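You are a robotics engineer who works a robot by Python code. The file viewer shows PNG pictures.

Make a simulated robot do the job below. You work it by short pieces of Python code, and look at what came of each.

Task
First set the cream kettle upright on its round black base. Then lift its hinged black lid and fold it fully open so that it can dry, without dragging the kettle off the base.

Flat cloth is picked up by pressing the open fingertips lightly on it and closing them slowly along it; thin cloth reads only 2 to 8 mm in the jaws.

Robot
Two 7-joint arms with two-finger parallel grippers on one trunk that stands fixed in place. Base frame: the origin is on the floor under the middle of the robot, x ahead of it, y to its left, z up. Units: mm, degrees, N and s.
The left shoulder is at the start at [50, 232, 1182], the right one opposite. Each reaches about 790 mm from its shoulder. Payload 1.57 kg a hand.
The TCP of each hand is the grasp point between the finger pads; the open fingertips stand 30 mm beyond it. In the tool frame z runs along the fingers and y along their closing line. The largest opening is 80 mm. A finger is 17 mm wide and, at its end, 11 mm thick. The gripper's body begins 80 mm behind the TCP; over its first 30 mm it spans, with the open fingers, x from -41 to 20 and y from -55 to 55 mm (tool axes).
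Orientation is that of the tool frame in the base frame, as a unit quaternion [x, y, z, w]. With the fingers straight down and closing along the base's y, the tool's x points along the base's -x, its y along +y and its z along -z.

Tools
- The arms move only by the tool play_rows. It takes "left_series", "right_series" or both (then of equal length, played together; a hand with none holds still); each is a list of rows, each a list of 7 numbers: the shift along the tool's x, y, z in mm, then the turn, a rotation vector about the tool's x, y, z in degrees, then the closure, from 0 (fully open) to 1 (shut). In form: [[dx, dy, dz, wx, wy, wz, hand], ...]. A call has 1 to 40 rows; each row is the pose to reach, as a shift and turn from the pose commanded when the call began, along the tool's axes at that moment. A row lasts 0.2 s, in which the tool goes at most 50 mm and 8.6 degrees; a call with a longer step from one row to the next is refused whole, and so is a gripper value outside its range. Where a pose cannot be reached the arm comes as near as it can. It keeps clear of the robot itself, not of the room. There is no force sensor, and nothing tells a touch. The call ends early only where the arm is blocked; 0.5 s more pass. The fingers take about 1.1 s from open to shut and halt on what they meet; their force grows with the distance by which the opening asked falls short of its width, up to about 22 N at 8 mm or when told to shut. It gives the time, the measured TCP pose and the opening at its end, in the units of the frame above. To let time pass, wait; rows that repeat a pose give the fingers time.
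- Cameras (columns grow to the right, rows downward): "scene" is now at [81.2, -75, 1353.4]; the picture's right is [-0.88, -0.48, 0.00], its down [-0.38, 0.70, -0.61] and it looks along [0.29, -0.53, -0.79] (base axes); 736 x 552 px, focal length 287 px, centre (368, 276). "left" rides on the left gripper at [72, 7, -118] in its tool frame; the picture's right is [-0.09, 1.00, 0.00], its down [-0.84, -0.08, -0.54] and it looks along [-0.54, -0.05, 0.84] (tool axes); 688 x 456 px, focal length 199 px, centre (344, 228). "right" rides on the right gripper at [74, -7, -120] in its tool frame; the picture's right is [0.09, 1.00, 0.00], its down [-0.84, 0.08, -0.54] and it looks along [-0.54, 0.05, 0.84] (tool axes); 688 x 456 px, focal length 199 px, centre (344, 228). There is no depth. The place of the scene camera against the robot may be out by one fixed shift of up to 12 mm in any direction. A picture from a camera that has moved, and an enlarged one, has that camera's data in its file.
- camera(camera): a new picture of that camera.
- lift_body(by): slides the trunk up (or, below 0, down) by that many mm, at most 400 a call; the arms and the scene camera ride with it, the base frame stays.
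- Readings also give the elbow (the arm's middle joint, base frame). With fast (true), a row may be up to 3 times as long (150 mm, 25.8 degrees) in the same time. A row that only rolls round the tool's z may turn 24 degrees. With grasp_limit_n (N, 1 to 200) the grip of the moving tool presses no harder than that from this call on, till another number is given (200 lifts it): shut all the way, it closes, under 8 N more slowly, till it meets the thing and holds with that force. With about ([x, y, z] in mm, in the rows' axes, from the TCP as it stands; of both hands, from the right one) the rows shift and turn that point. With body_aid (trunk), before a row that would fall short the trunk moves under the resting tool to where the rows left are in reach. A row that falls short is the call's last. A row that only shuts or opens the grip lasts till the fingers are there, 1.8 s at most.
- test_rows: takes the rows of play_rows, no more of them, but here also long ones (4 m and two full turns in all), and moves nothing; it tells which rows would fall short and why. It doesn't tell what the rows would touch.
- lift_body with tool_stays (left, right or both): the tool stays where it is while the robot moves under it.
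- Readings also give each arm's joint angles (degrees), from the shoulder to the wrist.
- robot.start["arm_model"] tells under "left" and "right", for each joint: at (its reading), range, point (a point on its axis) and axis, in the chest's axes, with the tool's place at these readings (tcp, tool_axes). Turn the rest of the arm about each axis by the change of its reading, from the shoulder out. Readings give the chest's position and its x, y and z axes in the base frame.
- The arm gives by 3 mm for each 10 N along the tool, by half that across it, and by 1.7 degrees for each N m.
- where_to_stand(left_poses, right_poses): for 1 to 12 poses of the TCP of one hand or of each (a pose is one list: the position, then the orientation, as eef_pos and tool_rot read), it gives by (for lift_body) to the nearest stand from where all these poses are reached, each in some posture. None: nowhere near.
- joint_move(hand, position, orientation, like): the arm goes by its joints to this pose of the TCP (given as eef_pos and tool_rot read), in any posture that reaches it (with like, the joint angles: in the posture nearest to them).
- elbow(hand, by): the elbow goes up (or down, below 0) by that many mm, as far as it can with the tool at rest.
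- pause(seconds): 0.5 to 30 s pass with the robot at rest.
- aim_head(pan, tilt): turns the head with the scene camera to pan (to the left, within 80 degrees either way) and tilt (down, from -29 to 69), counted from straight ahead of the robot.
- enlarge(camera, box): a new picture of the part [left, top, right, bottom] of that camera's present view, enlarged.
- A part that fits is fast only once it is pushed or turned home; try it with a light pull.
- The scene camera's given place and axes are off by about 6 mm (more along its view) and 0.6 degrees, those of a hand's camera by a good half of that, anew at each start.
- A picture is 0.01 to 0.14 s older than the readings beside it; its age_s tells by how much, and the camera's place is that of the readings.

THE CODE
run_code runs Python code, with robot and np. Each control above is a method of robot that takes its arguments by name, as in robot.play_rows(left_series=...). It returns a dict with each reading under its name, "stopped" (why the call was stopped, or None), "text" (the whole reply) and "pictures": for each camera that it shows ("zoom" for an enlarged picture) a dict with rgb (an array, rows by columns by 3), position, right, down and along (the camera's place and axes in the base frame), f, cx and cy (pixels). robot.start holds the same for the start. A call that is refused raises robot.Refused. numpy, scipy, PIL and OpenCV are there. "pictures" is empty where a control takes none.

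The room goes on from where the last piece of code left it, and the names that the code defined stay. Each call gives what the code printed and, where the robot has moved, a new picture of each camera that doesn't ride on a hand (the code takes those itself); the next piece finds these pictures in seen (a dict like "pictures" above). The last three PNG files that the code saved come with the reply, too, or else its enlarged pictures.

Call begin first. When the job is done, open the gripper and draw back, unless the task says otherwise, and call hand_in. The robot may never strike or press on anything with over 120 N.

Request:
begin()

```text
The code runs in /workdir/runs/start0.
time: 0.0
left_eef_pos: [345.0, -44.0, 1265.2]
left_tool_rot: [0.0, 1.0, 0.0, -0.001]
left_gripper_width: 79.9
left_joint angles: [123.8, -1.2, -73.3, 69.4, 118.8, -114.1, 81.9]
left_elbow: [292.2, 207.0, 1351.0]
right_eef_pos: [249.3, -326.5, 1166.2]
right_tool_rot: [0.0, 1.0, -0.001, 0.0]
right_gripper_width: 79.7
right_joint angles: [16.0, 113.4, 19.2, 126.9, -49.5, 102.2, -137.9]
right_elbow: [33.5, -499.5, 1305.7]
trunk travel left (down, up): [-350.0, 93.0]
chest position: [-0.5, -0.5, 1181.6]
chest axes: [[1.0, 0.0, 0.0], [0.0, 1.0, 0.0], [0.0, 0.0, 1.0]]
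head pan, tilt: [-61.3, 52.5]
at 0 s; pictures: scene
```

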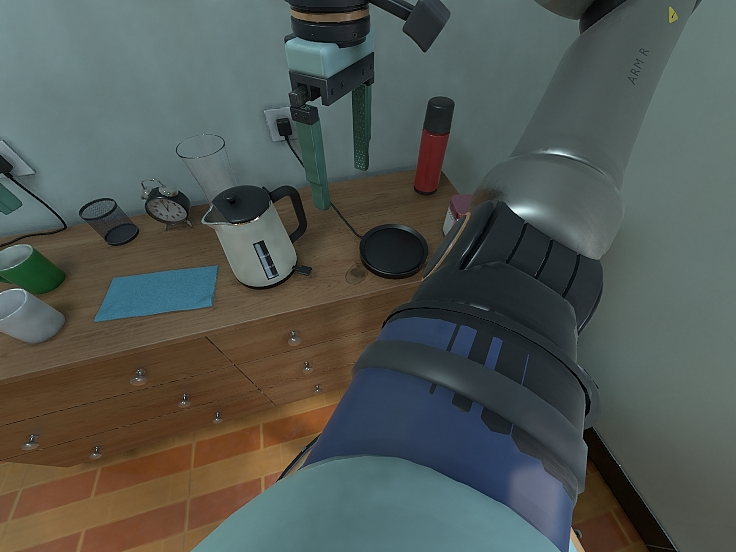

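```python
import json
print({k:v for k,v in robot.start.items() if k not in('pictures',)})
p=robot.start['pictures']['scene']
print({k:v for k,v in p.items() if k!='rgb'})
r=robot.enlarge(camera='scene',box=[170,120,470,345])
from PIL import Image
Image.fromarray(r['pictures']['zoom']['rgb']).save('z.png')
for c in ['left','right']:
    r=robot.camera(camera=c)
    Image.fromarray(r['pictures'][c]['rgb']).save(c+'.png')
    print({k:v for k,v in r['pictures'][c].items() if k!='rgb'})
```

```text
{'stopped': None, 'text': 'time: 0.0\nleft_eef_pos: [345.0, -44.0, 1265.2]\nleft_tool_rot: [0.0, 1.0, 0.0, -0.001]\nleft_gripper_width: 79.9\nleft_joint angles: [123.8, -1.2, -73.3, 69.4, 118.8, -114.1, 81.9]\nleft_elbow: [292.2, 207.0, 1351.0]\nright_eef_pos: [249.3, -326.5, 1166.2]\nright_tool_rot: [0.0, 1.0, -0.001, 0.0]\nright_gripper_width: 79.7\nright_joint angles: [16.0, 113.4, 19.2, 126.9, -49.5, 102.2, -137.9]\nright_elbow: [33.5, -499.5, 1305.7]\ntrunk travel left (down, up): [-350.0, 93.0]\nchest position: [-0.5, -0.5, 1181.6]\nchest axes: [[1.0, 0.0, 0.0], [0.0, 1.0, 0.0], [0.0, 0.0, 1.0]]\nhead pan, tilt: [-61.3, 52.5]', 'time': 0.0, 'left_eef_pos': [345.0, -44.0, 1265.2], 'left_tool_rot': [0.0, 1.0, 0.0, -0.001], 'left_gripper_width': 79.9, 'left_joint angles': [123.8, -1.2, -73.3, 69.4, 118.8, -114.1, 81.9], 'left_elbow': [292.2, 207.0, 1351.0], 'right_eef_pos': [249.3, -326.5, 1166.2], 'right_tool_rot': [0.0, 1.0, -0.001, 0.0], 'right_gripper_width': 79.7, 'right_joint angles': [16.0, 113.4, 19.2, 126.9, -49.5, 102.2, -137.9], 'right_elbow': [33.5, -499.5, 1305.7], 'trunk travel left (down, up)': [-350.0, 93.0], 'chest position': [-0.5, -0.5, 1181.6], 'chest axes': [[1.0, 0.0, 0.0], [0.0, 1.0, 0.0], [0.0, 0.0, 1.0]], 'head pan, tilt': [-61.3, 52.5], 'arm_model':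 {'left': {'at': [123.75, -1.19, -73.3, 69.36, 118.76, -114.1, 81.95], 'range': [[-66.0, 170.0], [-23.0, 147.0], [-147.0, 147.0], [2.0, 144.0], [-164.0, 164.0], [-115.0, 115.0], [-172.0, 172.0]], 'point': [[50.0, 167.7, 0.0], [50.0, 232.1, 0.0], [123.4, 230.3, 49.1], [291.3, 206.8, 168.2], [319.8, 130.8, 214.3], [344.6, -44.3, 293.5], [344.6, -44.3, 238.5]], 'axis': [[0.0, -1.0, 0.0], [-0.5556, 0.0, 0.8314], [-0.8313, 0.0208, -0.5555], [0.5272, -0.2874, -0.7997], [-0.1281, 0.9034, -0.4091], [-0.9901, -0.1406, -0.0005], [-0.0006, 0.0008, 1.0]], 'slides': [False, False, False, False, False, False, False], 'tcp': [344.7, -44.5, 83.5], 'tool_axes': [[-1.0, -0.0006, -0.0006], [-0.0006, 1.0, -0.0008], [0.0006, -0.0008, -1.0]]}, 'right': {'at': [16.02, 113.35, 19.15, 126.85, -49.49, 102.21, -137.94], 'range': [[-66.0, 170.0], [-23.0, 147.0], [-147.0, 147.0], [2.0, 144.0], [-164.0, 164.0], [-115.0, 115.0], [-172.0, 172.0]], 'point': [[50.0, -167.7, 0.0], [50.0, -232.1, 0.0], [40.3, -313.2, 33.7], [34.3, -499.9, 123.2], [108.6, -453.3, 155.2], [249.2, -326.4, 196.3], [249.2, -326.4, 141.3]], 'axis': [[0.0, -1.0, 0.0], [-0.9612, 0.0, -0.276], [-0.1094, -0.9181, 0.381], [-0.5547, 0.3744, 0.7431], [0.7256, 0.6547, 0.2118], [-0.6699, 0.7425, 0.0001], [0.0002, 0.0003, -1.0]], 'slides': [False, False, False, False, False, False, False], 'tcp': [249.3, -326.4, -13.7], 'tool_axes': [[-1.0, 0.0, -0.0002], [0.0, 1.0, 0.0003], [0.0002, 0.0003, -1.0]]}}}
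{'position': array([  81.2,  -75. , 1353.4]), 'right': array([-0.8768, -0.4809,  0.    ]), 'down': array([-0.3814,  0.6953, -0.6091]), 'along': array([ 0.2929, -0.5341, -0.7931]), 'f': 287.4, 'cx': 368.0, 'cy': 276.0, 'age_s': 0.042}
{'position': array([ 271.4,  -39. , 1383.5]), 'right': array([ 0.0917,  0.9958, -0.0011]), 'down': array([ 0.8364, -0.0765,  0.5428]), 'along': array([ 0.5403, -0.0507, -0.8399]), 'f': 198.7, 'cx': 344.0, 'cy': 228.0, 'age_s': 0.032}
{'position': array([ 174.9, -334.1, 1288.4]), 'right': array([-9.210e-02,  9.958e-01,  6.000e-04]), 'down': array([0.8367, 0.077 , 0.5422]), 'along': array([ 0.5397,  0.0503, -0.8403]), 'f': 198.7, 'cx': 344.0, 'cy': 228.0, 'age_s': 0.034}
at 0 s; pictures: z.png, left.png, right.png
```

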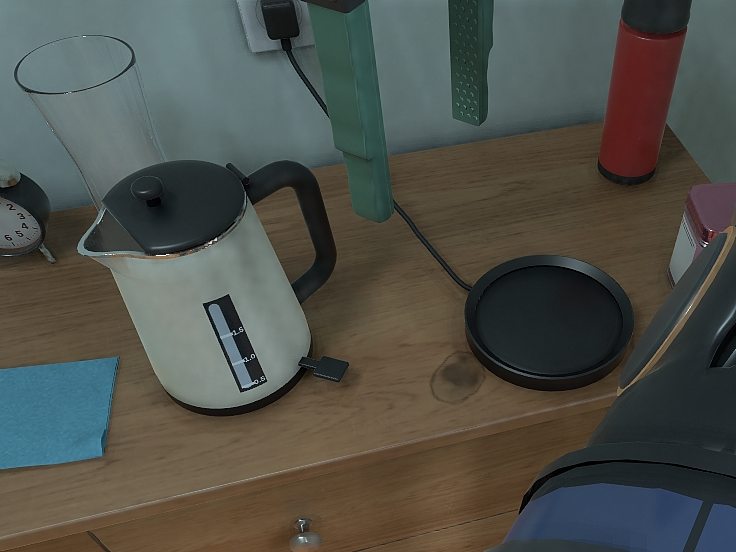

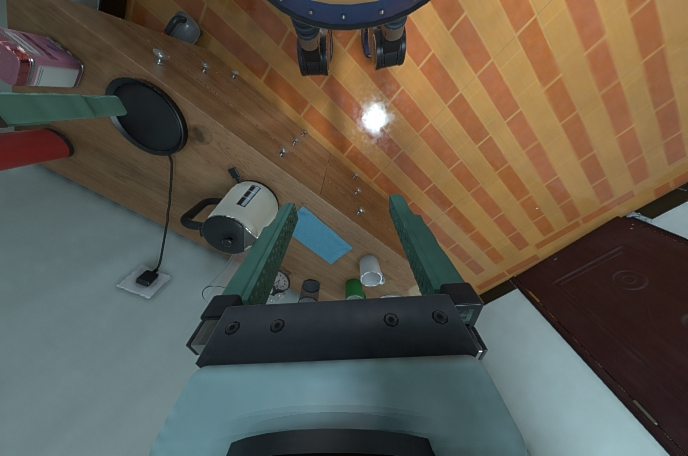

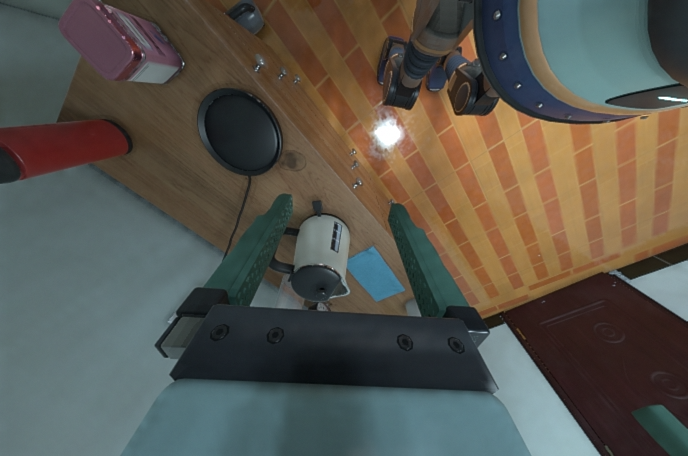

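```python
from scipy.spatial.transform import Rotation as R
import cv2
np.set_printoptions(precision=1,suppress=True)
P={}
def snap(c,name,box=None):
    if box is None:
        p=robot.camera(camera=c)['pictures'][c]
    else:
        p=robot.enlarge(camera=c,box=box)['pictures']['zoom']
    P[name]=p
    Image.fromarray(p['rgb']).save(name+'.png')
    return p
def ray(p,u,v):
    if isinstance(p,str):p=P[p]
    d=np.array(p['along'])+np.array(p['right'])*(u-p['cx'])/p['f']+np.array(p['down'])*(v-p['cy'])/p['f']
    return np.array(p['position'],float),d/np.linalg.norm(d)
def proj(p,X):
    if isinstance(p,str):p=P[p]
    d=np.array(X,float)-p['position']
    z=d@p['along']
    return np.stack([p['cx']+p['f']*(d@p['right'])/z,p['cy']+p['f']*(d@p['down'])/z],-1)
def tri(*obs):
    A=np.zeros((3,3));b=np.zeros(3);rs=[]
    for p,u,v in obs:
        o,d=ray(p,u,v);M=np.eye(3)-np.outer(d,d);A+=M;b+=M@o;rs.append((o,M))
    X=np.linalg.solve(A,b)
    return X,[round(float(np.linalg.norm(M@(X-o))),1) for o,M in rs]
def onz(p,u,v,z):
    o,d=ray(p,u,v);return o+d*(z-o[2])/d[2]
snap('scene','s0',[170,120,470,345])
snap('left','l0',[90,60,330,280])
snap('right','r0',[180,70,420,320])
for k in P: print(k,P[k]['rgb'].shape,P[k]['f'],P[k]['cx'],P[k]['cy'])
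```

```text
s0 (552, 736, 3) 705.0 485.8 382.7
l0 (456, 688, 3) 411.9 621.7 348.2
r0 (456, 688, 3) 362.5 424.3 288.2
at 0 s; pictures: s0.png, l0.png, r0.png
```

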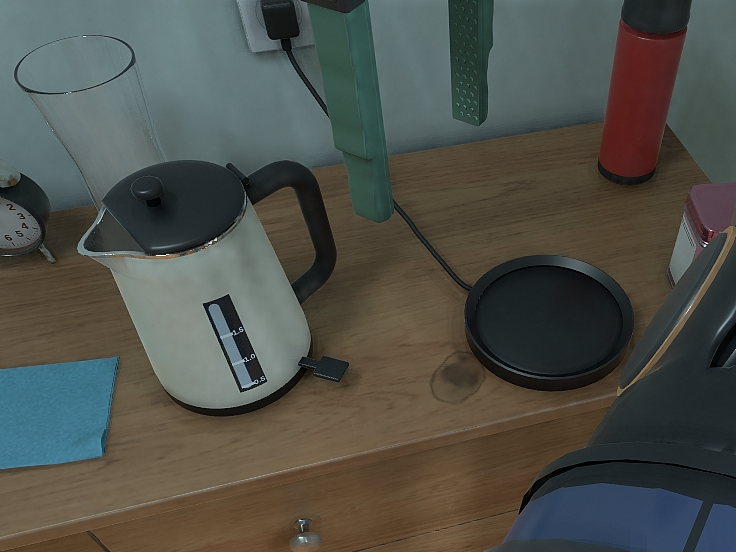

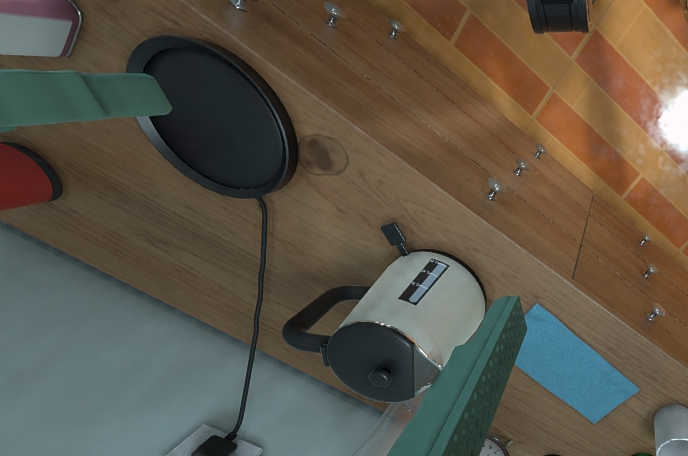

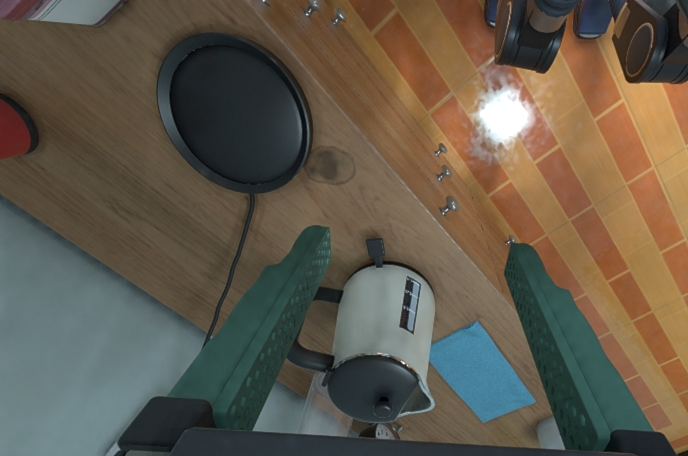

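```python
print('knot',tri(('s0',457,376),('l0',322,154),('r0',330,165)))
print('knob',tri(('s0',147,186),('l0',379,378),('r0',383,410)))
print('switch',tri(('s0',332,368),('l0',392,233),('r0',375,246)))
print('cloth',tri(('s0',118,357),('r0',428,345)))
print('cloth2',tri(('s0',103,457),('l0',536,303),('r0',478,322)))
print('spout',tri(('s0',79,248),('r0',433,408)))
print('cord',tri(('s0',470,289),('l0',260,198),('r0',252,194)))
print('drawer knob',tri(('s0',304,540),('l0',494,188),('r0',449,205)))
print('hinge',tri(('s0',238,173),('l0',325,355),('r0',328,378)))
print('handle top',tri(('s0',299,168),('l0',288,333)))
```

```text
knot (array([ 315.7, -447.9,  784.9]), [5.3, 4.1, 3.9])
knob (array([ 534.1, -348.9, 1004.6]), [4.2, 4.5, 1.4])
switch (array([ 421.3, -383.3,  805.7]), [4.7, 3.1, 3.3])
cloth (array([ 599.6, -287.6,  820.3]), [7.3, 7.3])
cloth2 (array([ 554.9, -204.6,  792.8]), [2.2, 2.0, 1.1])
spout (array([ 555.3, -287.6,  982.4]), [2.3, 2.3])
cord (array([ 361.5, -555.2,  793.7]), [4.9, 4.7, 3.0])
drawer knob (array([ 401.2, -266.7,  658.5]), [4.4, 1.0, 3.6])
hinge (array([ 511.1, -418.1,  980.8]), [4.0, 4.5, 1.0])
handle top (array([ 482.9, -458.4,  969.4]), [5.2, 5.2])
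at 0 s; pictures: none, as the robot has not moved
```

```python
P['S']=robot.start['pictures']['scene']
zt=787
for n,(u,v) in dict(edge1=(0,540),edge2=(610,396),wall1=(400,155),wall2=(660,122),wall0=(60,210),flask=(627,170),box=(675,280)).items(): print(n,onz('s0',u,v,zt))
for n,(u,v) in dict(bl=(466,315),br=(633,315),bf=(549,378),bb=(545,255)).items(): print(n,onz('s0',u,v,zt+20))
print('vase rim', tri(('s0',75,64),('r0',330,400)))
state={}
def upd(r):
    state.update({k:v for k,v in r.items() if k not in('pictures','text')})
    return r
upd(robot.start)
def meas(h='right'):
    return np.array(state[h+'_eef_pos'],float),R.from_quat(state[h+'_tool_rot'])
cmd={h:meas(h) for h in('left','right')}
grip={'left':0.0,'right':0.0}
def rows_for(poses,h='right',g=None):
    p0,R0=cmd[h];rows=[]
    for i,(p,Rr) in enumerate(poses):
        gg=grip[h] if g is None else (g[i] if hasattr(g,'__len__') else g)
        rows.append([*map(float,R0.inv().apply(np.array(p)-p0)),*map(float,(R0.inv()*Rr).as_rotvec(degrees=True)),float(gg)])
    return rows
def interp(a,b,step=30,ang=6,ease=False):
    p0,R0=a;p1,R1=b;p1=np.array(p1,float)
    rv=(R0.inv()*R1).as_rotvec()
    k=1.57 if ease else 1
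    n=max(1,int(np.ceil(k*max(np.linalg.norm(p1-p0)/step,np.degrees(np.linalg.norm(rv))/ang))))
    ts=np.arange(1,n+1)/n
    if ease: ts=(1-np.cos(np.pi*ts))/2
    return [(p0+(p1-p0)*t,R0*R.from_rotvec(rv*t)) for t in ts]
def show(h='right'):
    p,Rr=meas(h)
    print(h,'pos',p,'err',p-cmd[h][0],'rot err',(Rr*cmd[h][1].inv()).as_rotvec(degrees=True),'w',state[h+'_gripper_width'],'J',state[h+'_joint angles'],'elbow',state[h+'_elbow'],'chest z',state['chest position'][2],'t',state['time'])
def play(poses,h='right',g=None,**kw):
    for i in range(0,len(poses),40):
        ch=poses[i:i+40]
        r=upd(robot.play_rows(**{h+'_series':rows_for(ch,h,g)},**kw))
        cmd[h]=(np.array(ch[-1][0],float),ch[-1][1])
        if g is not None: grip[h]=g
        if r['stopped']:
            print('STOPPED',r['stopped']);cmd[h]=meas(h);show(h);return False
    show(h);return True
def go(p,Rr=None,h='right',step=30,ang=6,ease=False,**kw):
    if Rr is None:Rr=cmd[h][1]
    return play(interp(cmd[h],(p,Rr),step,ang,ease),h,**kw)
def setgrip(g,h='right',n=2,**kw):
    return play([cmd[h]]*n,h,g=g,**kw)
def test(wps,h='right'):
    r=robot.test_rows(**{h+'_series':rows_for(wps,h)});print(r['text']);return r
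def ori(z,x):
    z=np.array(z,float);z/=np.linalg.norm(z);x=np.array(x,float);x-=z*(x@z);x/=np.linalg.norm(x)
    return R.from_matrix(np.stack([x,np.cross(z,x),z],1))
def dirv(a): return np.array([np.cos(np.radians(a)),np.sin(np.radians(a)),0.])
def down(a,tilt=0):
    # tool x (camera side) toward azimuth a; tilt>0: fingers lean to point away from the camera side
    t=np.radians(tilt)
    return ori(np.array([0,0,-np.cos(t)])-dirv(a)*np.sin(t),dirv(a)*np.cos(t)+np.array([0,0,-np.sin(t)]))
print(down(180).as_quat())
for a in (180,210,245,270,150,120,90,65):
    print(a);test([([400,-450,1150],down(a))])
```

```text
edge1 [ 576.3 -104.   787. ]
edge2 [ 173.6 -501.4  787. ]
wall1 [ 577.7 -740.   787. ]
wall2 [ 297.9 -982.7  787. ]
wall0 [ 886.9 -439.2  787. ]
flask [ 297.2 -856.   787. ]
box [ 172.2 -689.7  787. ]
bl [ 344.6 -511.9  807. ]
br [ 190.1 -596.6  807. ]
bf [ 231.4 -477.9  807. ]
bb [ 312.  -635.5  807. ]
vase rim (array([ 516.6, -375.8, 1070.4]), [55.5, 55.5])
[0. 1. 0. 0.]
180
every row is in reach
210
right hand would fall short: row 1 (row 1: joint 7 at its end (1 is at the shoulder); short by 67.0 mm and 11.0 degrees; another posture of the arm reaches the last pose; with body_aid the robot looks for a place from which the rows are in reach)
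245
right hand would fall short: row 1 (row 1: joint 6, 7 at its end (1 is at the shoulder); short by 111.0 mm and 37.0 degrees; another posture of the arm reaches the last pose; with body_aid the robot looks for a place from which the rows are in reach)
270
right hand would fall short: row 1 (row 1: joint 6, 7 at its end (1 is at the shoulder); short by 127.0 mm and 58.0 degrees; another posture of the arm reaches the last pose; with body_aid the robot looks for a place from which the rows are in reach)
150
every row is in reach
120
every row is in reach
90
every row is in reach
65
every row is in reach
at 0 s; pictures: scene
```

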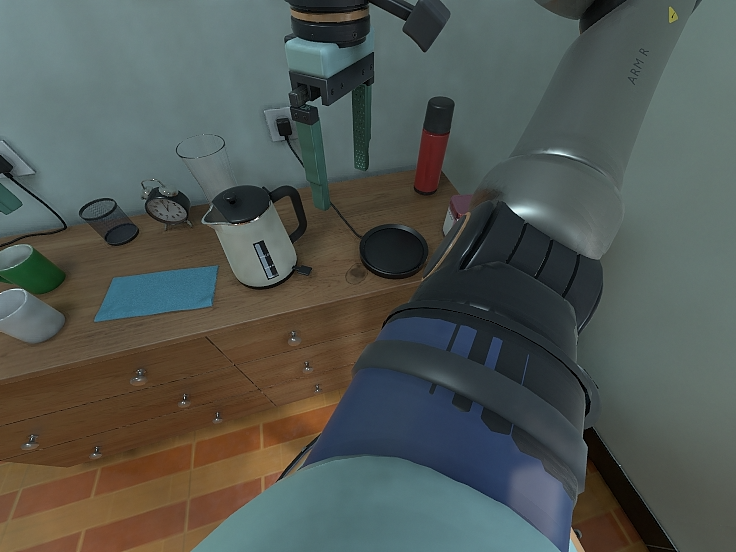

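```python
for uv in [(583,452),(655,552),(590,427),(683,552)]: print(onz('S',*uv,0), onz('S',*uv,80))
go([430,-440,1166],down(150))
snap('right','r1')
snap('right','r1z',[230,60,530,300])
snap('scene','s1',[150,110,450,335])
```

```text
[-611.2 -618.2    0. ] [-570.3 -586.1   80. ]
[-850.8 -415.4    0. ] [-795.7 -395.3   80. ]
[-629.8 -731.9    0. ] [-587.8 -693.    80. ]
[-934.7 -461.4    0. ] [-874.6 -438.6   80. ]
right pos [ 429.8 -438.9 1167.8] err [-0.2  1.1  1.8] rot err [ 0.5 -0.3  0.2] w 79.7 J [-23.4, 130.8, 23.0, 77.7, -52.3, 91.8, -145.0] elbow [144.9, -448.0, 1357.5] chest z 1181.6 t 2.2
at 2 s; pictures: scene, r1.png, r1z.png, s1.png
```

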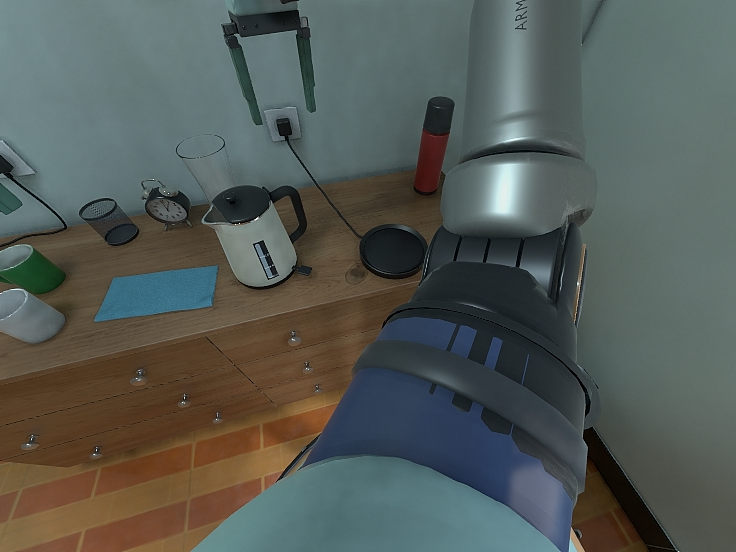

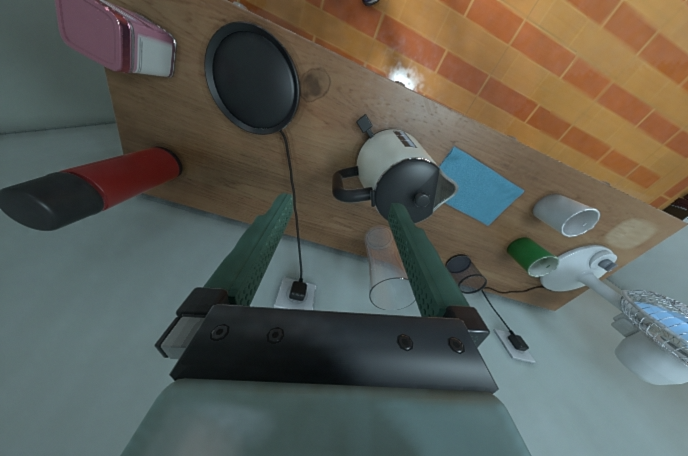

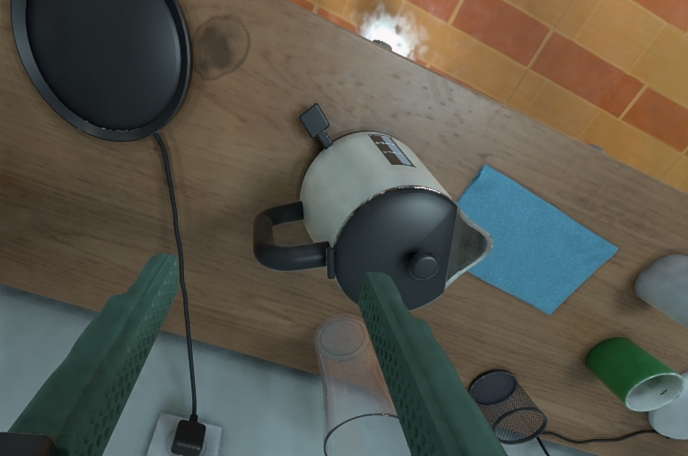

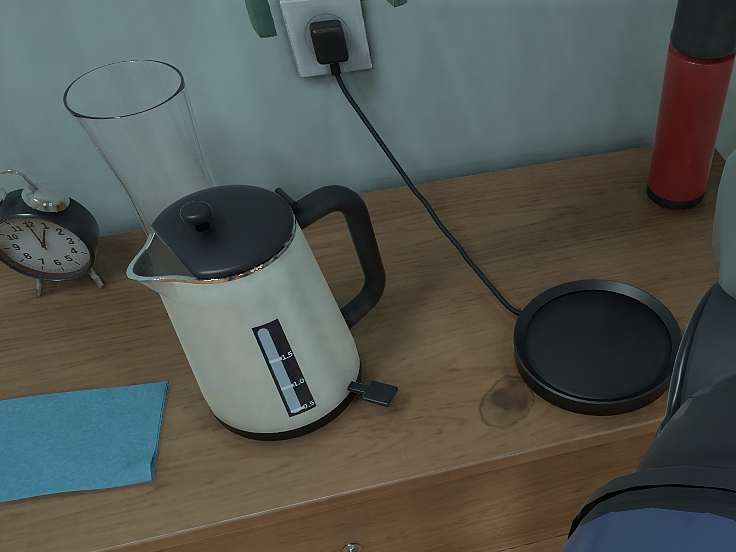

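```python
print('vase rim',tri(('s1',124,88),('r1',392,293)), 'vase foot',onz('r1',379,240,790))
print('socket',tri(('s1',328,40),('r1',298,291)))
print('flask top',tri(('S',440,100),('r1',22,205)))
go([550,-420,1130],down(150))
snap('right','r2')
u,v=proj('r2',[510,-390,950]);print(u,v)
snap('right','r2z',[int(u-105),max(0,int(v-70)),int(u+105),max(0,int(v-70))+140])
```

```text
vase rim (array([ 732.7, -458.3, 1003.3]), [5.2, 5.2]) vase foot [ 740.9 -460.4  790. ]
socket (array([ 644.8, -646.4,  994. ]), [2.1, 2.1])
flask top (array([ 294.8, -824.4, 1060.3]), [1.7, 1.7])
right pos [ 550.2 -418.2 1132.6] err [0.2 1.8 2.6] rot err [ 0.5 -0.3  0.2] w 79.7 J [-55.6, 147.5, 36.9, 39.7, -47.3, 93.5, -155.3] elbow [270.7, -378.4, 1309.3] chest z 1180.1 t 3.8
351.5437595893287 121.85137486508627
at 4 s; pictures: scene, r2.png, r2z.png
```

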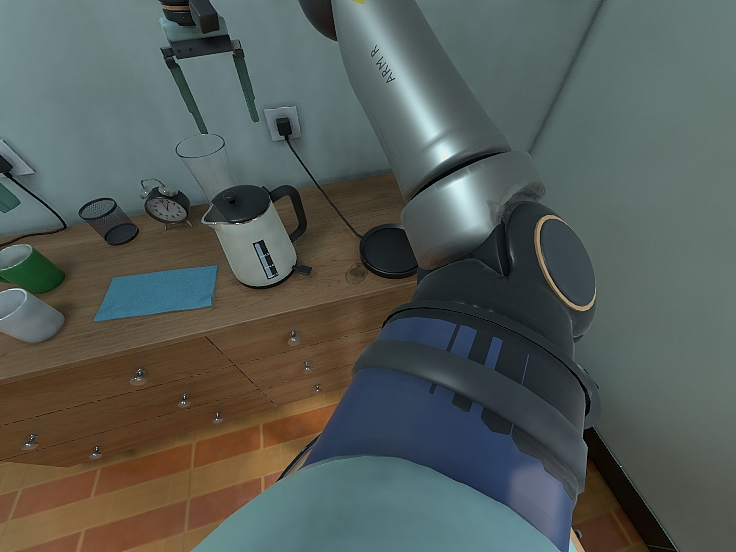

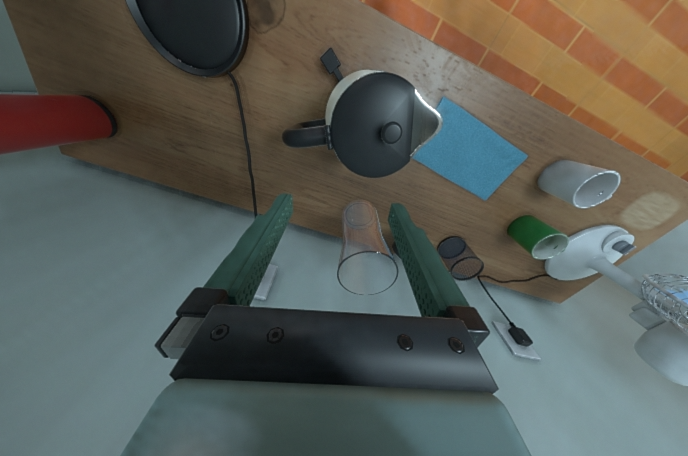

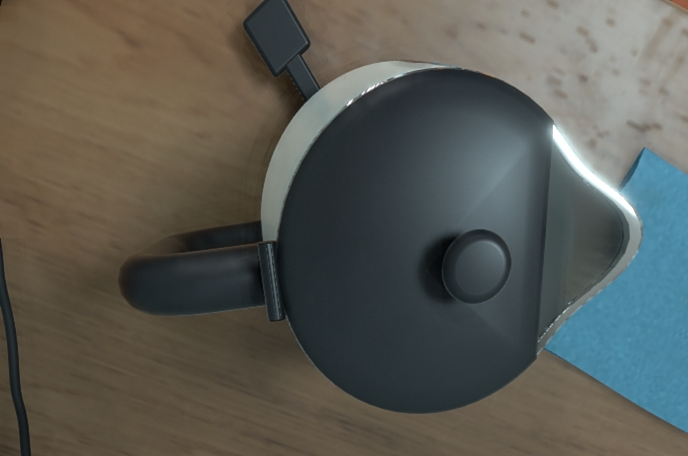

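```python
test([([400,-400,1130],down(160,10)),([350,-370,990],down(160,20))])
go([400,-400,1130],down(160,10))
go([350,-370,990],down(160,20))
snap('right','r3')
u,v=proj('r3',[505,-400,900]);print(u,v)
snap('right','r3z',[int(u-165),max(0,int(v-110)),int(u+165),max(0,int(v-110))+220])
```

```text
every row is in reach
right pos [ 399.3 -399.3 1131. ] err [-0.7  0.7  1. ] rot err [-0.1 -0.4  0.1] w 79.7 J [-14.2, 115.9, 27.4, 105.3, -70.1, 86.6, -134.5] elbow [99.7, -493.3, 1312.3] chest z 1181.2 t 5.5
right pos [ 350.3 -370.4  990.3] err [ 0.3 -0.4  0.3] rot err [0.1 0.1 0.2] w 79.7 J [-9.8, 82.5, 15.1, 135.0, -109.1, 89.5, -118.1] elbow [62.7, -526.2, 1145.2] chest z 1181.2 t 7.3
352.6844547118954 241.70598402026224
at 7 s; pictures: scene, r3.png, r3z.png
```

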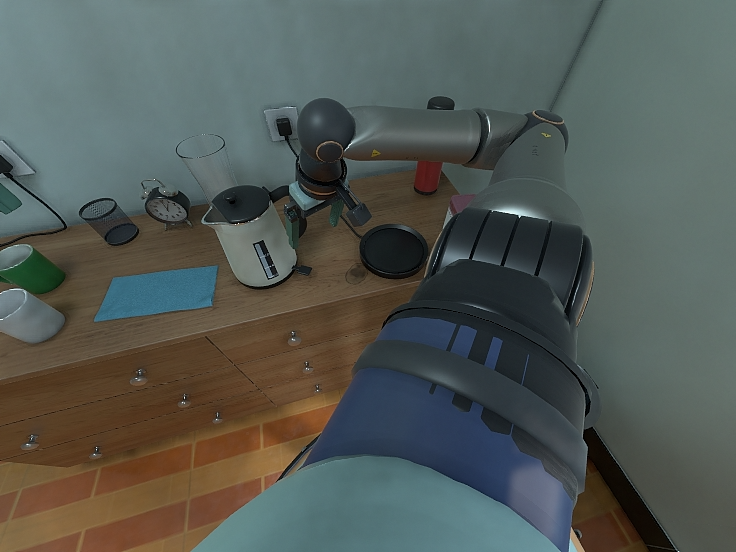

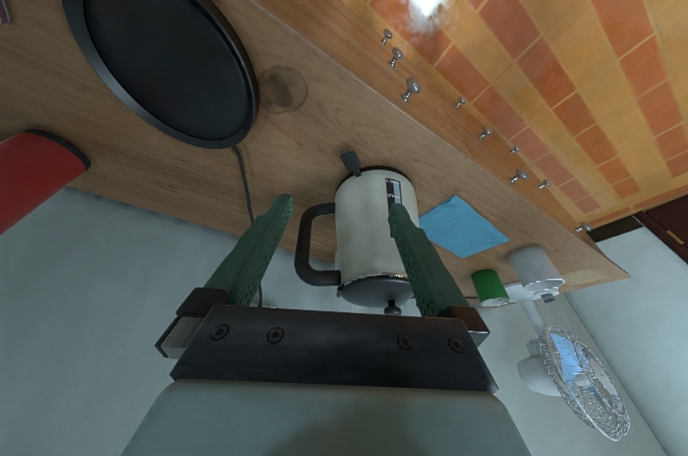

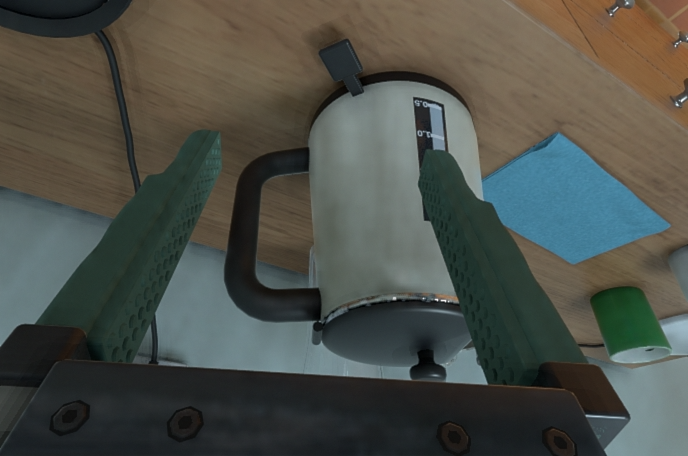

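```python
print('switch',tri(('r1z',314,120),('r2z',277,35),('r3z',340,59)))
print('knob top',tri(('r1z',424,266),('r2z',478,265),('r3z',428,375)))
print('cloth c',tri(('r1z',617,249),('r2',527,156),('r3z',670,229)))
print('cloth c2',tri(('r1z',549,314),('r2',486,199),('r3z',575,263)))
print('cloth c3',tri(('r1z',484,166),('r2z',645,148),('r3z',557,132)))
print('knot',tri(('r1z',220,45),('r3',283,88),('r0',330,165)))
print('hinge near',tri(('r1z',331,249),('r2z',266,243),('r3z',318,327)))
print('hinge far',tri(('r1z',331,277),('r2z',277,320),('r3z',316,343)))
print('spout',tri(('r1z',492,245),('r2z',642,231)))
print('lid corner',tri(('r1z',457,205),('r2z',553,124)),tri(('r1z',444,292),('r2z',537,355)))
snap('right','r3b',[20,0,290,180])
go([330,-520,1000],down(150,0))
snap('right','r4')
u,v=proj('r4',[268,-555,800]);print(u,v)
snap('right','r4z',[int(u-135),max(0,int(v-90)),int(u+135),max(0,int(v-90))+180])
```

```text
switch (array([ 422. , -385.5,  798.8]), [1.4, 1.3, 0.2])
knob top (array([ 534.4, -351.5, 1002.4]), [0.2, 0.7, 0.7])
cloth c (array([751.9, -54.4, 788.6]), [0.5, 1.4, 1.6])
cloth c2 (array([ 832.2, -143.3,  782.2]), [2.2, 0.6, 2.2])
cloth c3 (array([ 560.9, -206.2,  780.3]), [0.9, 0.7, 0.4])
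knot (array([ 313. , -450.1,  777.8]), [0.2, 1.2, 1.4])
hinge near (array([ 498.7, -417.5,  978.8]), [0.9, 1.4, 0.6])
hinge far (array([ 524.3, -426.3,  980.2]), [0.9, 1.1, 0.7])
spout (array([ 553.2, -289.3,  979.5]), [0.2, 0.2])
lid corner (array([ 507.3, -310.1,  975.7]), [0.9, 0.9]) (array([ 580.2, -336.9,  982.6]), [0.2, 0.2])
right pos [ 330.7 -518.4 1001.5] err [0.7 1.6 1.5] rot err [ 0.3  0.1 -0.1] w 79.7 J [-12.6, 78.6, 28.6, 100.3, -98.3, 107.2, -145.0] elbow [54.4, -523.3, 1130.4] chest z 1181.2 t 9.0
303.2371808789352 126.72216795071395
at 9 s; pictures: scene, r3b.png, r4.png, r4z.png
```

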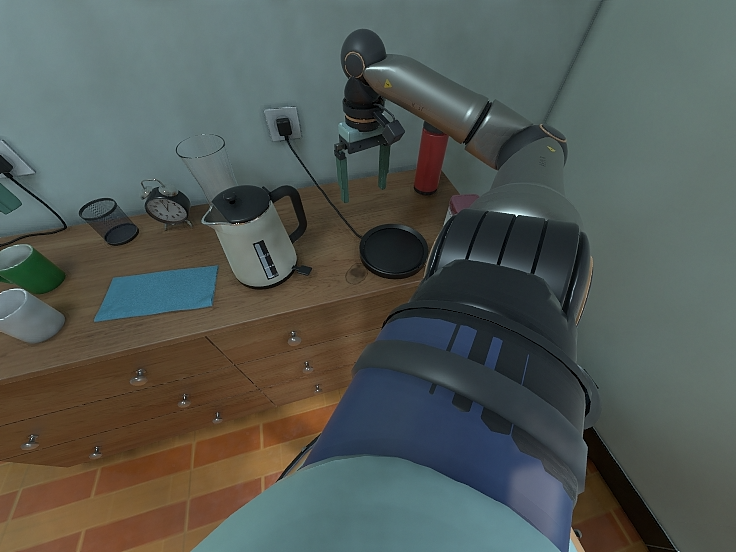

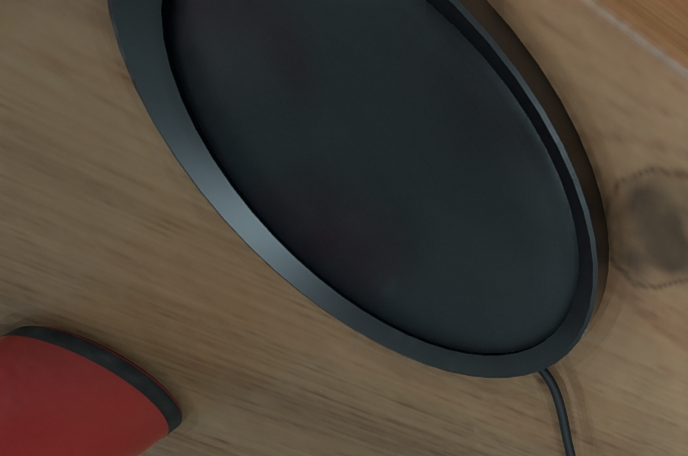

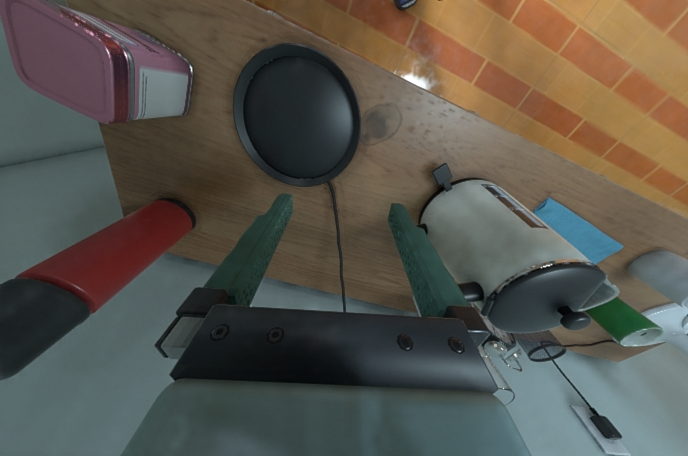

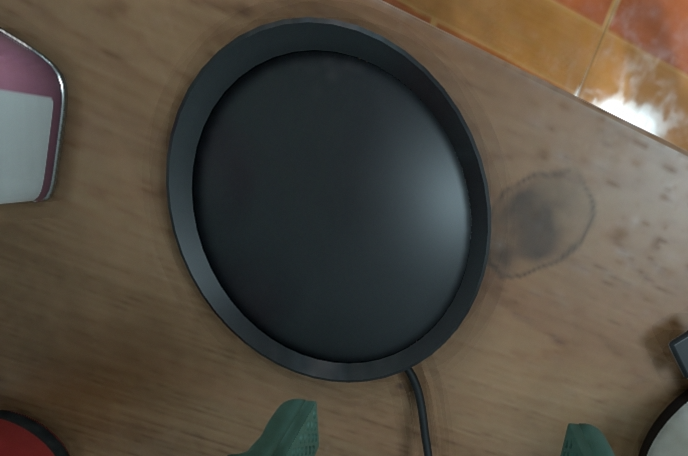

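```python
from scipy.optimize import least_squares
def fitcirc(obs,x0):
    def f(x):
        return np.array([np.linalg.norm(onz(p,u,v,x[2])[:2]-x[:2])-x[3] for p,L in obs.items() for u,v in L])
    s=least_squares(f,x0);return s.x,np.abs(s.fun).max().round(2)
print('base outer',fitcirc({'r4z':[(168,170),(310,19),(489,230),(345,380),(200,75),(440,85),(215,315),(460,325)],'r3b':[(108,0),(150,115),(250,245),(400,353),(490,377),(570,350),(597,270),(570,160),(470,15)]},[268,-555,800,85]))
print('base inner',fitcirc({'r4z':[(193,180),(320,51),(471,225),(350,361),(225,92),(235,310),(440,315),(430,110)],'r3b':[(162,10),(190,120),(280,245),(400,330),(490,354),(560,320),(578,260),(545,145),(430,0)]},[268,-555,800,85]))
print('lid',fitcirc({'r2z':[(278,260),(300,165),(360,97),(440,69),(520,94),(300,350),(350,395),(420,412),(500,388)],'r1z':[(335,260),(350,215),(410,188),(445,196),(345,295),(420,308)],'r3z':[(322,335),(350,308),(400,301),(450,306),(360,362),(400,366)]},[527,-365,980,60]))
def overlay(name,curves,out,scale=1):
    im=P[name]['rgb'].copy()
    im=(255*(im/255.)**0.7).astype(np.uint8)
    if scale!=1: im=cv2.resize(im,None,fx=scale,fy=scale,interpolation=cv2.INTER_CUBIC)
    for c in curves:
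        for u,v in np.atleast_2d(proj(name,c))*scale:
            if abs(u)<5000 and abs(v)<5000: cv2.circle(im,(int(round(u)),int(round(v))),1,(255,255,0),-1)
    Image.fromarray(im).save(out+'.png')
def circ(c,r,n=60): return np.array([np.array(c)+r*dirv(a) for a in np.arange(n)*360/n])
```

```text
base outer (array([ 265.9, -562. ,  799.3,   90.3]), np.float64(1.34))
base inner (array([ 265.2, -562.3,  793.3,   79.7]), np.float64(1.73))
lid (array([ 531. , -364. ,  979.2,   59.9]), np.float64(5.01))
at 9 s; pictures: none, as the robot has not moved
```

```python
K=np.array([530.0,-363.5,0]);ha=252.0
def onplane(p,u,v,K=K,ha=ha,off=0):
    o,d=ray(p,u,v);n=dirv(ha+90);t=((K+n*off-o)@n)/(d@n);X=o+d*t
    return np.array([(X-K)@dirv(ha),X[2]])
print('r3z centre line');
for uv in [(308,160),(275,164),(252,180),(243,230),(240,275),(255,300),(285,305),(318,304)]: print(uv,onplane('r3z',*uv))
print('r3z outer/inner',onplane('r3z',228,235),onplane('r3z',258,235))
print('s1')
for uv in [(300,213),(325,200),(345,198),(358,215),(368,250),(375,280),(365,300),(345,316)]: print(uv,onplane('s1',*uv))
print('r2z top arm edges',[ (onz('r2z',u,v,965)-K)@np.array([dirv(ha),dirv(ha+90)]).T for u,v in [(255,246),(255,307),(150,256),(150,314),(120,283)]])
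print('kettle bottom', fitcirc({'r3z':[(310,122),(330,92),(400,71),(440,80),(468,104)],'s1':[(215,415),(240,435),(280,440),(320,428),(350,403)],'r4':[(421,215),(440,190),(465,178),(490,181)]},[530,-364,782,75]))
cur=[circ(K+[0,0,780],74),circ(K+[0,0,978],62),circ([265.6,-562,799.5],90)]
overlay('r3z',cur,'o1');overlay('r2z',cur,'o2');overlay('r4',cur,'o3',2)
```

```text
r3z centre line
(308, 160) [ 76.2 817.2]
(275, 164) [105.9 824.5]
(252, 180) [124.  844.9]
(243, 230) [123.9 897.5]
(240, 275) [120.  937.3]
(255, 300) [106.3 956.4]
(285, 305) [ 84.5 959. ]
(318, 304) [ 61.  957.1]
r3z outer/inner [134.9 903. ] [111.3 901.5]
s1
(300, 213) [ 65.9 965.3]
(325, 200) [ 91.9 965.9]
(345, 198) [111.3 958.4]
(358, 215) [120. 935.]
(368, 250) [121.6 891.9]
(375, 280) [121.4 852.3]
(365, 300) [104.8 834.7]
(345, 316) [ 78.4 829.2]
r2z top arm edges [array([ 68.1, -10.8]), array([71.9, 11.5]), array([110.2, -12.1]), array([115.8,   9.2]), array([124.9,  -3.8])]
kettle bottom (array([ 529.2, -364. ,  792.8,   79.9]), np.float64(4.7))
at 9 s; pictures: o1.png, o2.png, o3.png
```

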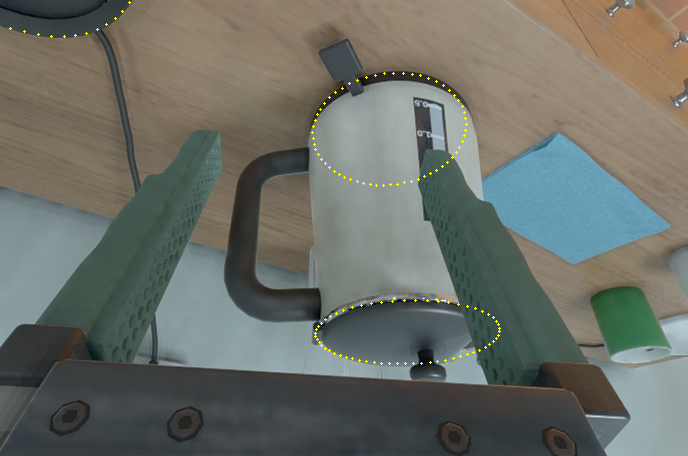

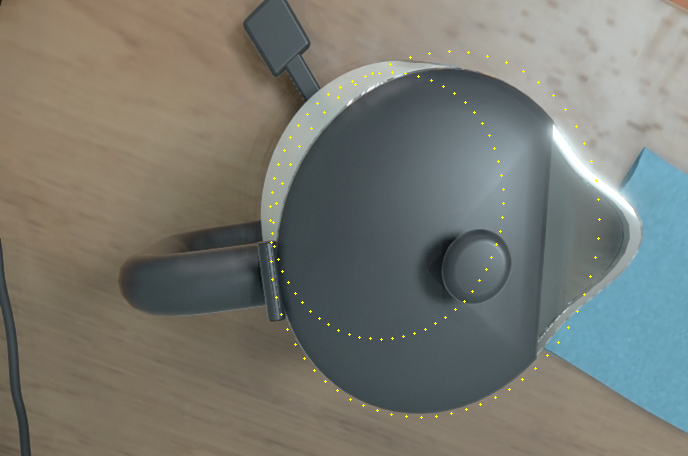

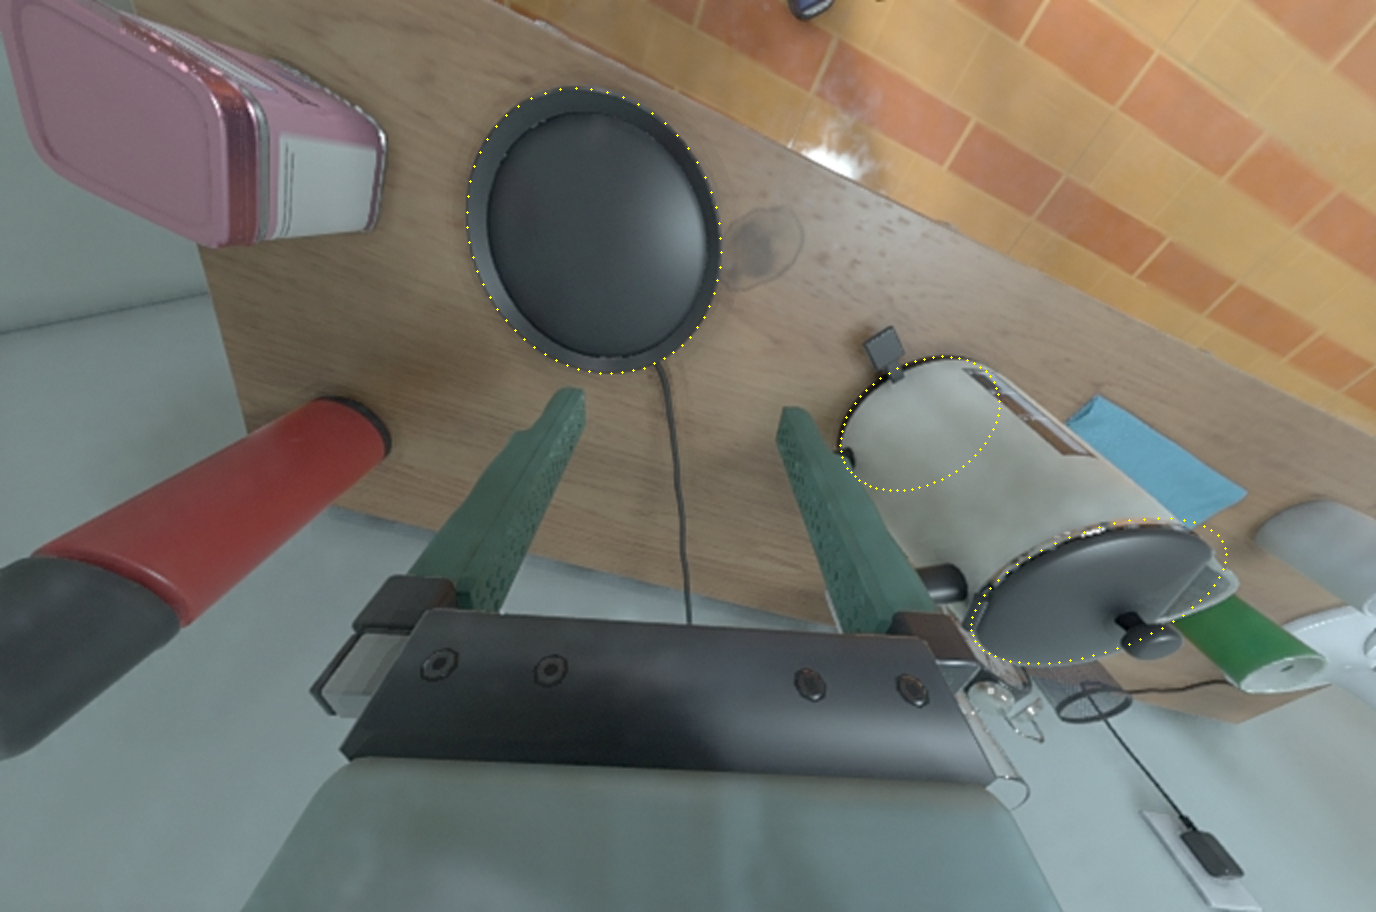

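```python
B=np.array([265.6,-562,0])
for uv in [(191,64),(188,115)]: X=onz('r4',*uv,779);print('tin foot',X,np.linalg.norm((X-B)[:2]),np.degrees(np.arctan2(*(X-B)[1::-1])))
print('tin top',tri(('r4',113,122),('r1',124,70)),tri(('r4',106,45),('r1',123,24)))
print('flask foot',onz('r4',190,215,779))
AM=robot.start['arm_model']['right']
ax=np.array(AM['axis']);ax/=np.linalg.norm(ax,axis=1)[:,None];pt=np.array(AM['point']);q0=np.array(AM['at']);rng=np.array(AM['range'])
T0=R.from_matrix(np.array(AM['tool_axes']).T).as_matrix()
def rod(a,t):
    Kx=np.array([[0,-a[2],a[1]],[a[2],0,-a[0]],[-a[1],a[0],0]]);return np.eye(3)+np.sin(t)*Kx+(1-np.cos(t))*Kx@Kx
def fk(q,cz=1181.6):
    M=np.eye(3);t=np.array([-.5,-.5,cz]);A=[];Q=[]
    for i in range(7):
        A.append(M@ax[i]);Q.append(M@pt[i]+t)
        Ri=rod(ax[i],np.radians(q[i]-q0[i]));t=t+M@(pt[i]-Ri@pt[i]);M=M@Ri
    return M@np.array(AM['tcp'])+t,M@T0,np.array(A),np.array(Q)
p,M,A,Q=fk(state['right_joint angles']);print(p,meas()[0],(R.from_matrix(M)*meas()[1].inv()).as_rotvec(degrees=True),Q[3],state['right_elbow'])
def ik(p,Rr,q,cz=1181.6,it=60):
    q=np.array(q,float);Rm=Rr.as_matrix();mid=rng.mean(1);hw=(rng[:,1]-rng[:,0])/2
    for k in range(it):
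        pp,M,A,Q=fk(q,cz)
        e=np.r_[(p-pp)/200,R.from_matrix(Rm@M.T).as_rotvec()]
        J=np.vstack([np.cross(A,pp-Q).T/200,A.T])
        Ji=J.T@np.linalg.inv(J@J.T+1e-3*np.eye(6))
        x=(q-mid)/hw
        dq=Ji@e+(np.eye(7)-Ji@J)@(-0.3*x**7)*(k<it-10)
        dq*=min(1,0.3/ (np.abs(dq).max()+1e-9))
        q=np.clip(q+np.degrees(dq),rng[:,0],rng[:,1])
    return q,np.linalg.norm(e[:3])*200+np.degrees(np.linalg.norm(e[3:])),np.minimum(q-rng[:,0],rng[:,1]-q).min(),Q
def lidpose(H,hb,th,tilt,camside=1,kn=(74,17)):
    # H hinge point, hb handle azimuth, th lid angle, tilt of tool (positive: hand on the handle side)
    e=dirv(hb);z=np.array([0,0,1.]);t=np.radians(th)
    k=H+kn[0]*(-e*np.cos(t)+z*np.sin(t))+kn[1]*(e*np.sin(t)+z*np.cos(t))
    a=np.radians(tilt);tz=-(e*np.sin(a)+z*np.cos(a));tx=(e*np.cos(a)-z*np.sin(a))*camside
    return k-tz*24,ori(tz,tx)
qs=state['right_joint angles']
for hb in (170,190,210,230,250,270):
  for cs in (1,-1):
    H=B+62*dirv(hb)+[0,0,992];out=[]
    q=np.array(qs,float);q[6]=((-145+150-(hb if cs==1 else hb+180))+180)%360-180
    for tilt in (0,-20,-40,0,20,40,60,80):
        th=np.clip(tilt+30,0,115)
        q,e,m,Q=ik(*lidpose(H,hb,th,tilt,cs),q);out.append(f'{tilt}:{m:.0f}'+('' if e<2 else f'(X{e:.0f})'))
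    print(hb,cs,' '.join(out))
```

```text
tin foot [ 140.9 -656.1  779. ] 156.17035399167634 -142.96388031672544
tin foot [ 182.5 -707.3  779. ] 167.44187366367296 -119.77111300981873
tin top (array([ 188.6, -694.5,  905.1]), [2.4, 2.4]) (array([ 142.5, -660. ,  885.4]), [4.0, 4.0])
flask foot [ 308.4 -840.9  779. ]
[ 329.9 -518.5 1001.9] [ 330.7 -518.4 1001.5] [ 0.  -0.1  0.1] [  56.  -523.2 1130.1] [54.4, -523.3, 1130.4]
170 1 0:0(X12) -20:0(X6) -40:0(X21) 0:0(X12) 20:0(X6) 40:0(X16) 60:0(X33) 80:0(X51)
170 -1 0:0(X13) -20:24 -40:14 0:24 20:18 40:5 60:0(X72) 80:0(X137)
190 1 0:0(X13) -20:7 -40:9 0:11 20:10 40:5 60:0(X29) 80:9
190 -1 0:0(X13) -20:18 -40:16 0:24 20:19 40:9 60:0(X14) 80:0(X57)
210 1 0:0(X13) -20:0(X29) -40:13 0:18 20:18 40:15 60:15 80:18
210 -1 0:0(X13) -20:0(X29) -40:17 0:24 20:21 40:17 60:15 80:17
230 1 0:0(X12) -20:0(X26) -40:17 0:22 20:23 40:25 60:10 80:0(X91)
230 -1 0:0(X12) -20:0(X26) -40:19 0:24 20:24 40:26 60:10 80:0(X91)
250 1 0:0(X12) -20:0(X16) -40:0(X32) 0:0(X12) 20:0(X18) 40:0(X43) 60:0(X55) 80:0(X158)
250 -1 0:0(X12) -20:0(X16) -40:0(X32) 0:0(X12) 20:0(X18) 40:0(X43) 60:0(X55) 80:0(X165)
270 1 0:0(X11) -20:0(X3) -40:0(X10) 0:0(X11) 20:0(X35) 40:0(X51) 60:0(X68) 80:0(X180)
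270 -1 0:0(X11) -20:0(X3) -40:0(X9) 0:0(X11) 20:0(X35) 40:0(X52) 60:0(X73) 80:0(X223)
at 9 s; pictures: none, as the robot has not moved
```

```python
mid=rng.mean(1);hw=(rng[:,1]-rng[:,0])/2
def ik(p,Rr,q,cz=1181.6):
    Rm=Rr.as_matrix()
    def f(q):
        pp,M,A,Q=fk(q,cz)
        m=np.minimum(q-rng[:,0],rng[:,1]-q)
        return np.r_[(p-pp),R.from_matrix(Rm@M.T).as_rotvec(degrees=True)*3,0.02*np.maximum(0,35-m),0.002*(q-qq)]
    qq=np.clip(np.array(q,float),rng[:,0]+1,rng[:,1]-1)
    s=least_squares(f,qq,bounds=(rng[:,0],rng[:,1]),max_nfev=40)
    q=s.x
    return q,np.linalg.norm(s.fun[:6]),np.minimum(q-rng[:,0],rng[:,1]-q).min(),fk(q,cz)[3]
for hb in (170,190,205,220,250):
  for cs in (1,-1):
    H=B+62*dirv(hb)+[0,0,992];out=[]
    q=np.array(qs,float);q[6]=((-145+150-(hb if cs==1 else hb+180))+180)%360-180
    if cs==1 and q[6]<-120:q[6]=170
    for tilt in (0,-20,-40,0,20,40,60,80):
        th=np.clip(tilt+30,0,115)
        q,e,m,Q=ik(*lidpose(H,hb,th,tilt,cs),q);out.append(f'{tilt}:{m:.0f}'+('' if e<2 else f'(X{e:.0f})'))
    print(hb,cs,' '.join(out),q,Q[3],Q[5])
```

```text
170 1 0:0(X34) -20:8 -40:11 0:4 20:0 40:0 60:0(X24) 80:0(X72) [169.2 147.  -70.7 112.2 -88.8 115.  146.7] [  -1.3 -408.8  950.3] [ -49.2 -574.9 1177.8]
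170 -1 0:0 -20:0(X22) -40:10 0:28 20:21 40:5 60:0(X24) 80:0(X72) [169.2 147.  -70.7 112.2 -88.8 115.  -33.3] [  -1.2 -408.8  950.3] [ -49.2 -574.9 1177.8]
190 1 0:0 -20:0(X22) -40:11 0:14 20:19 40:10 60:0 80:0(X19) [165.1 147.  -73.8  92.1 -78.7 115.  126.5] [ -16.8 -409.1  954.5] [ -57.4 -644.2 1111.7]
190 -1 0:0 -20:0(X22) -40:13 0:28 20:22 40:10 60:0 80:0(X19) [165.1 147.  -73.8  92.1 -78.7 115.  -53.5] [ -16.7 -409.1  954.4] [ -57.4 -644.1 1111.7]
205 1 0:0 -20:0(X20) -40:15 0:26 20:24 40:16 60:10 80:15 [  74.2  131.8 -111.4   74.4   12.5   85.2   62.2] [-128.2 -464.5 1224.3] [ -36.9 -703.  1096.3]
205 -1 0:0 -20:0(X20) -40:15 0:28 20:24 40:16 60:10 80:12 [  88.5  135.3 -107.6   74.4   -2.5   84.2 -106.9] [-146.7 -453.1 1180.5] [ -36.8 -703.1 1096.4]
220 1 0:0 -20:0(X16) -40:16 0:28 20:26 40:23 60:24 80:7 [  91.   114.3 -114.4   44.2    0.3  108.1   68.9] [ -54.8 -508.6 1171.4] [   9.9 -776.5 1096.3]
220 -1 0:0 -20:0(X16) -40:15 0:28 20:26 40:23 60:24 80:7 [  91.   114.2 -114.4   44.2    0.4  108.1 -111.1] [ -54.7 -508.6 1171.5] [  10.  -776.6 1096.4]
250 1 0:0 -20:0 -40:0(X20) 0:0 20:0(X2) 40:0(X18) 60:0(X43) 80:0(X73) [-66.   79.2  58.3  31.1 -18.7 115.   67.6] [  18.7 -525.1 1156.3] [ 102.4 -795.7 1118.8]
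250 -1 0:0 -20:0 -40:0(X20) 0:0 20:0(X2) 40:0(X18) 60:0(X43) 80:0(X73) [ -66.    79.2   58.4   31.1  -18.8  115.  -112.3] [  18.7 -525.1 1156.3] [ 102.5 -795.7 1118.9]
at 9 s; pictures: none, as the robot has not moved
```

```python
go([400,-470,1090],down(150))
seq=[(np.array([400,-470,1090.]),down(a)) for a in np.linspace(150,-108,15)[1:]]
G=K+121*dirv(ha)
test(seq+[(G+[0,0,1060],down(ha)),(G+[0,0,903],down(ha))])
play(seq)
go(G+[0,0,1040],down(ha))
snap('right','r5')
u,v=proj('r5',G+[0,0,930]);print(u,v)
snap('right','r5z',[int(u-135),max(0,int(v-80)),int(u+135),max(0,int(v-80))+180])
hl=np.array([K+r*dirv(ha)+[0,0,z] for r,z in [(62,960),(75,960),(90,960),(106,956),(120,937),(122,920),(122,900),(122,880),(122,860),(121,845),(105,828),(90,824),(78,822)]])
overlay('r5z',[hl,circ(K+[0,0,978],62)],'o1')
```

```text
right pos [ 401.7 -471.  1089.6] err [ 1.7 -1.  -0.4] rot err [ 0.3  0.1 -0.1] w 79.7 J [-23.4, 114.1, 25.0, 88.8, -67.7, 90.2, -141.1] elbow [118.0, -498.4, 1291.4] chest z 1181.2 t 10.5
right hand would fall short: row 10, 11, 12, 13, 14, 15, 16 (row 10: joint 7 at its end (1 is at the shoulder); short by 0.0 mm and 141.0 degrees; another posture of the arm reaches the last pose; with body_aid the robot looks for a place from which the rows are in reach)
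right pos [ 400.6 -470.  1090.6] err [0.6 0.  0.6] rot err [ 0.1 -0.2 -0.1] w 79.7 J [-15.7, 135.1, -3.9, 89.7, -44.0, 71.6, 105.0] elbow [122.9, -442.2, 1378.3] chest z 1181.7 t 13.8
right pos [ 493.1 -478.7 1042.6] err [ 0.5 -0.1  2.6] rot err [ 0.1 -0.2  0.2] w 79.7 J [-45.7, 138.0, 13.2, 64.0, -40.4, 72.3, 99.4] elbow [223.4, -424.5, 1323.1] chest z 1181.6 t 15.1
344.8074720239368 175.35768450399212
at 15 s; pictures: scene, r5.png, r5z.png, o1.png
```

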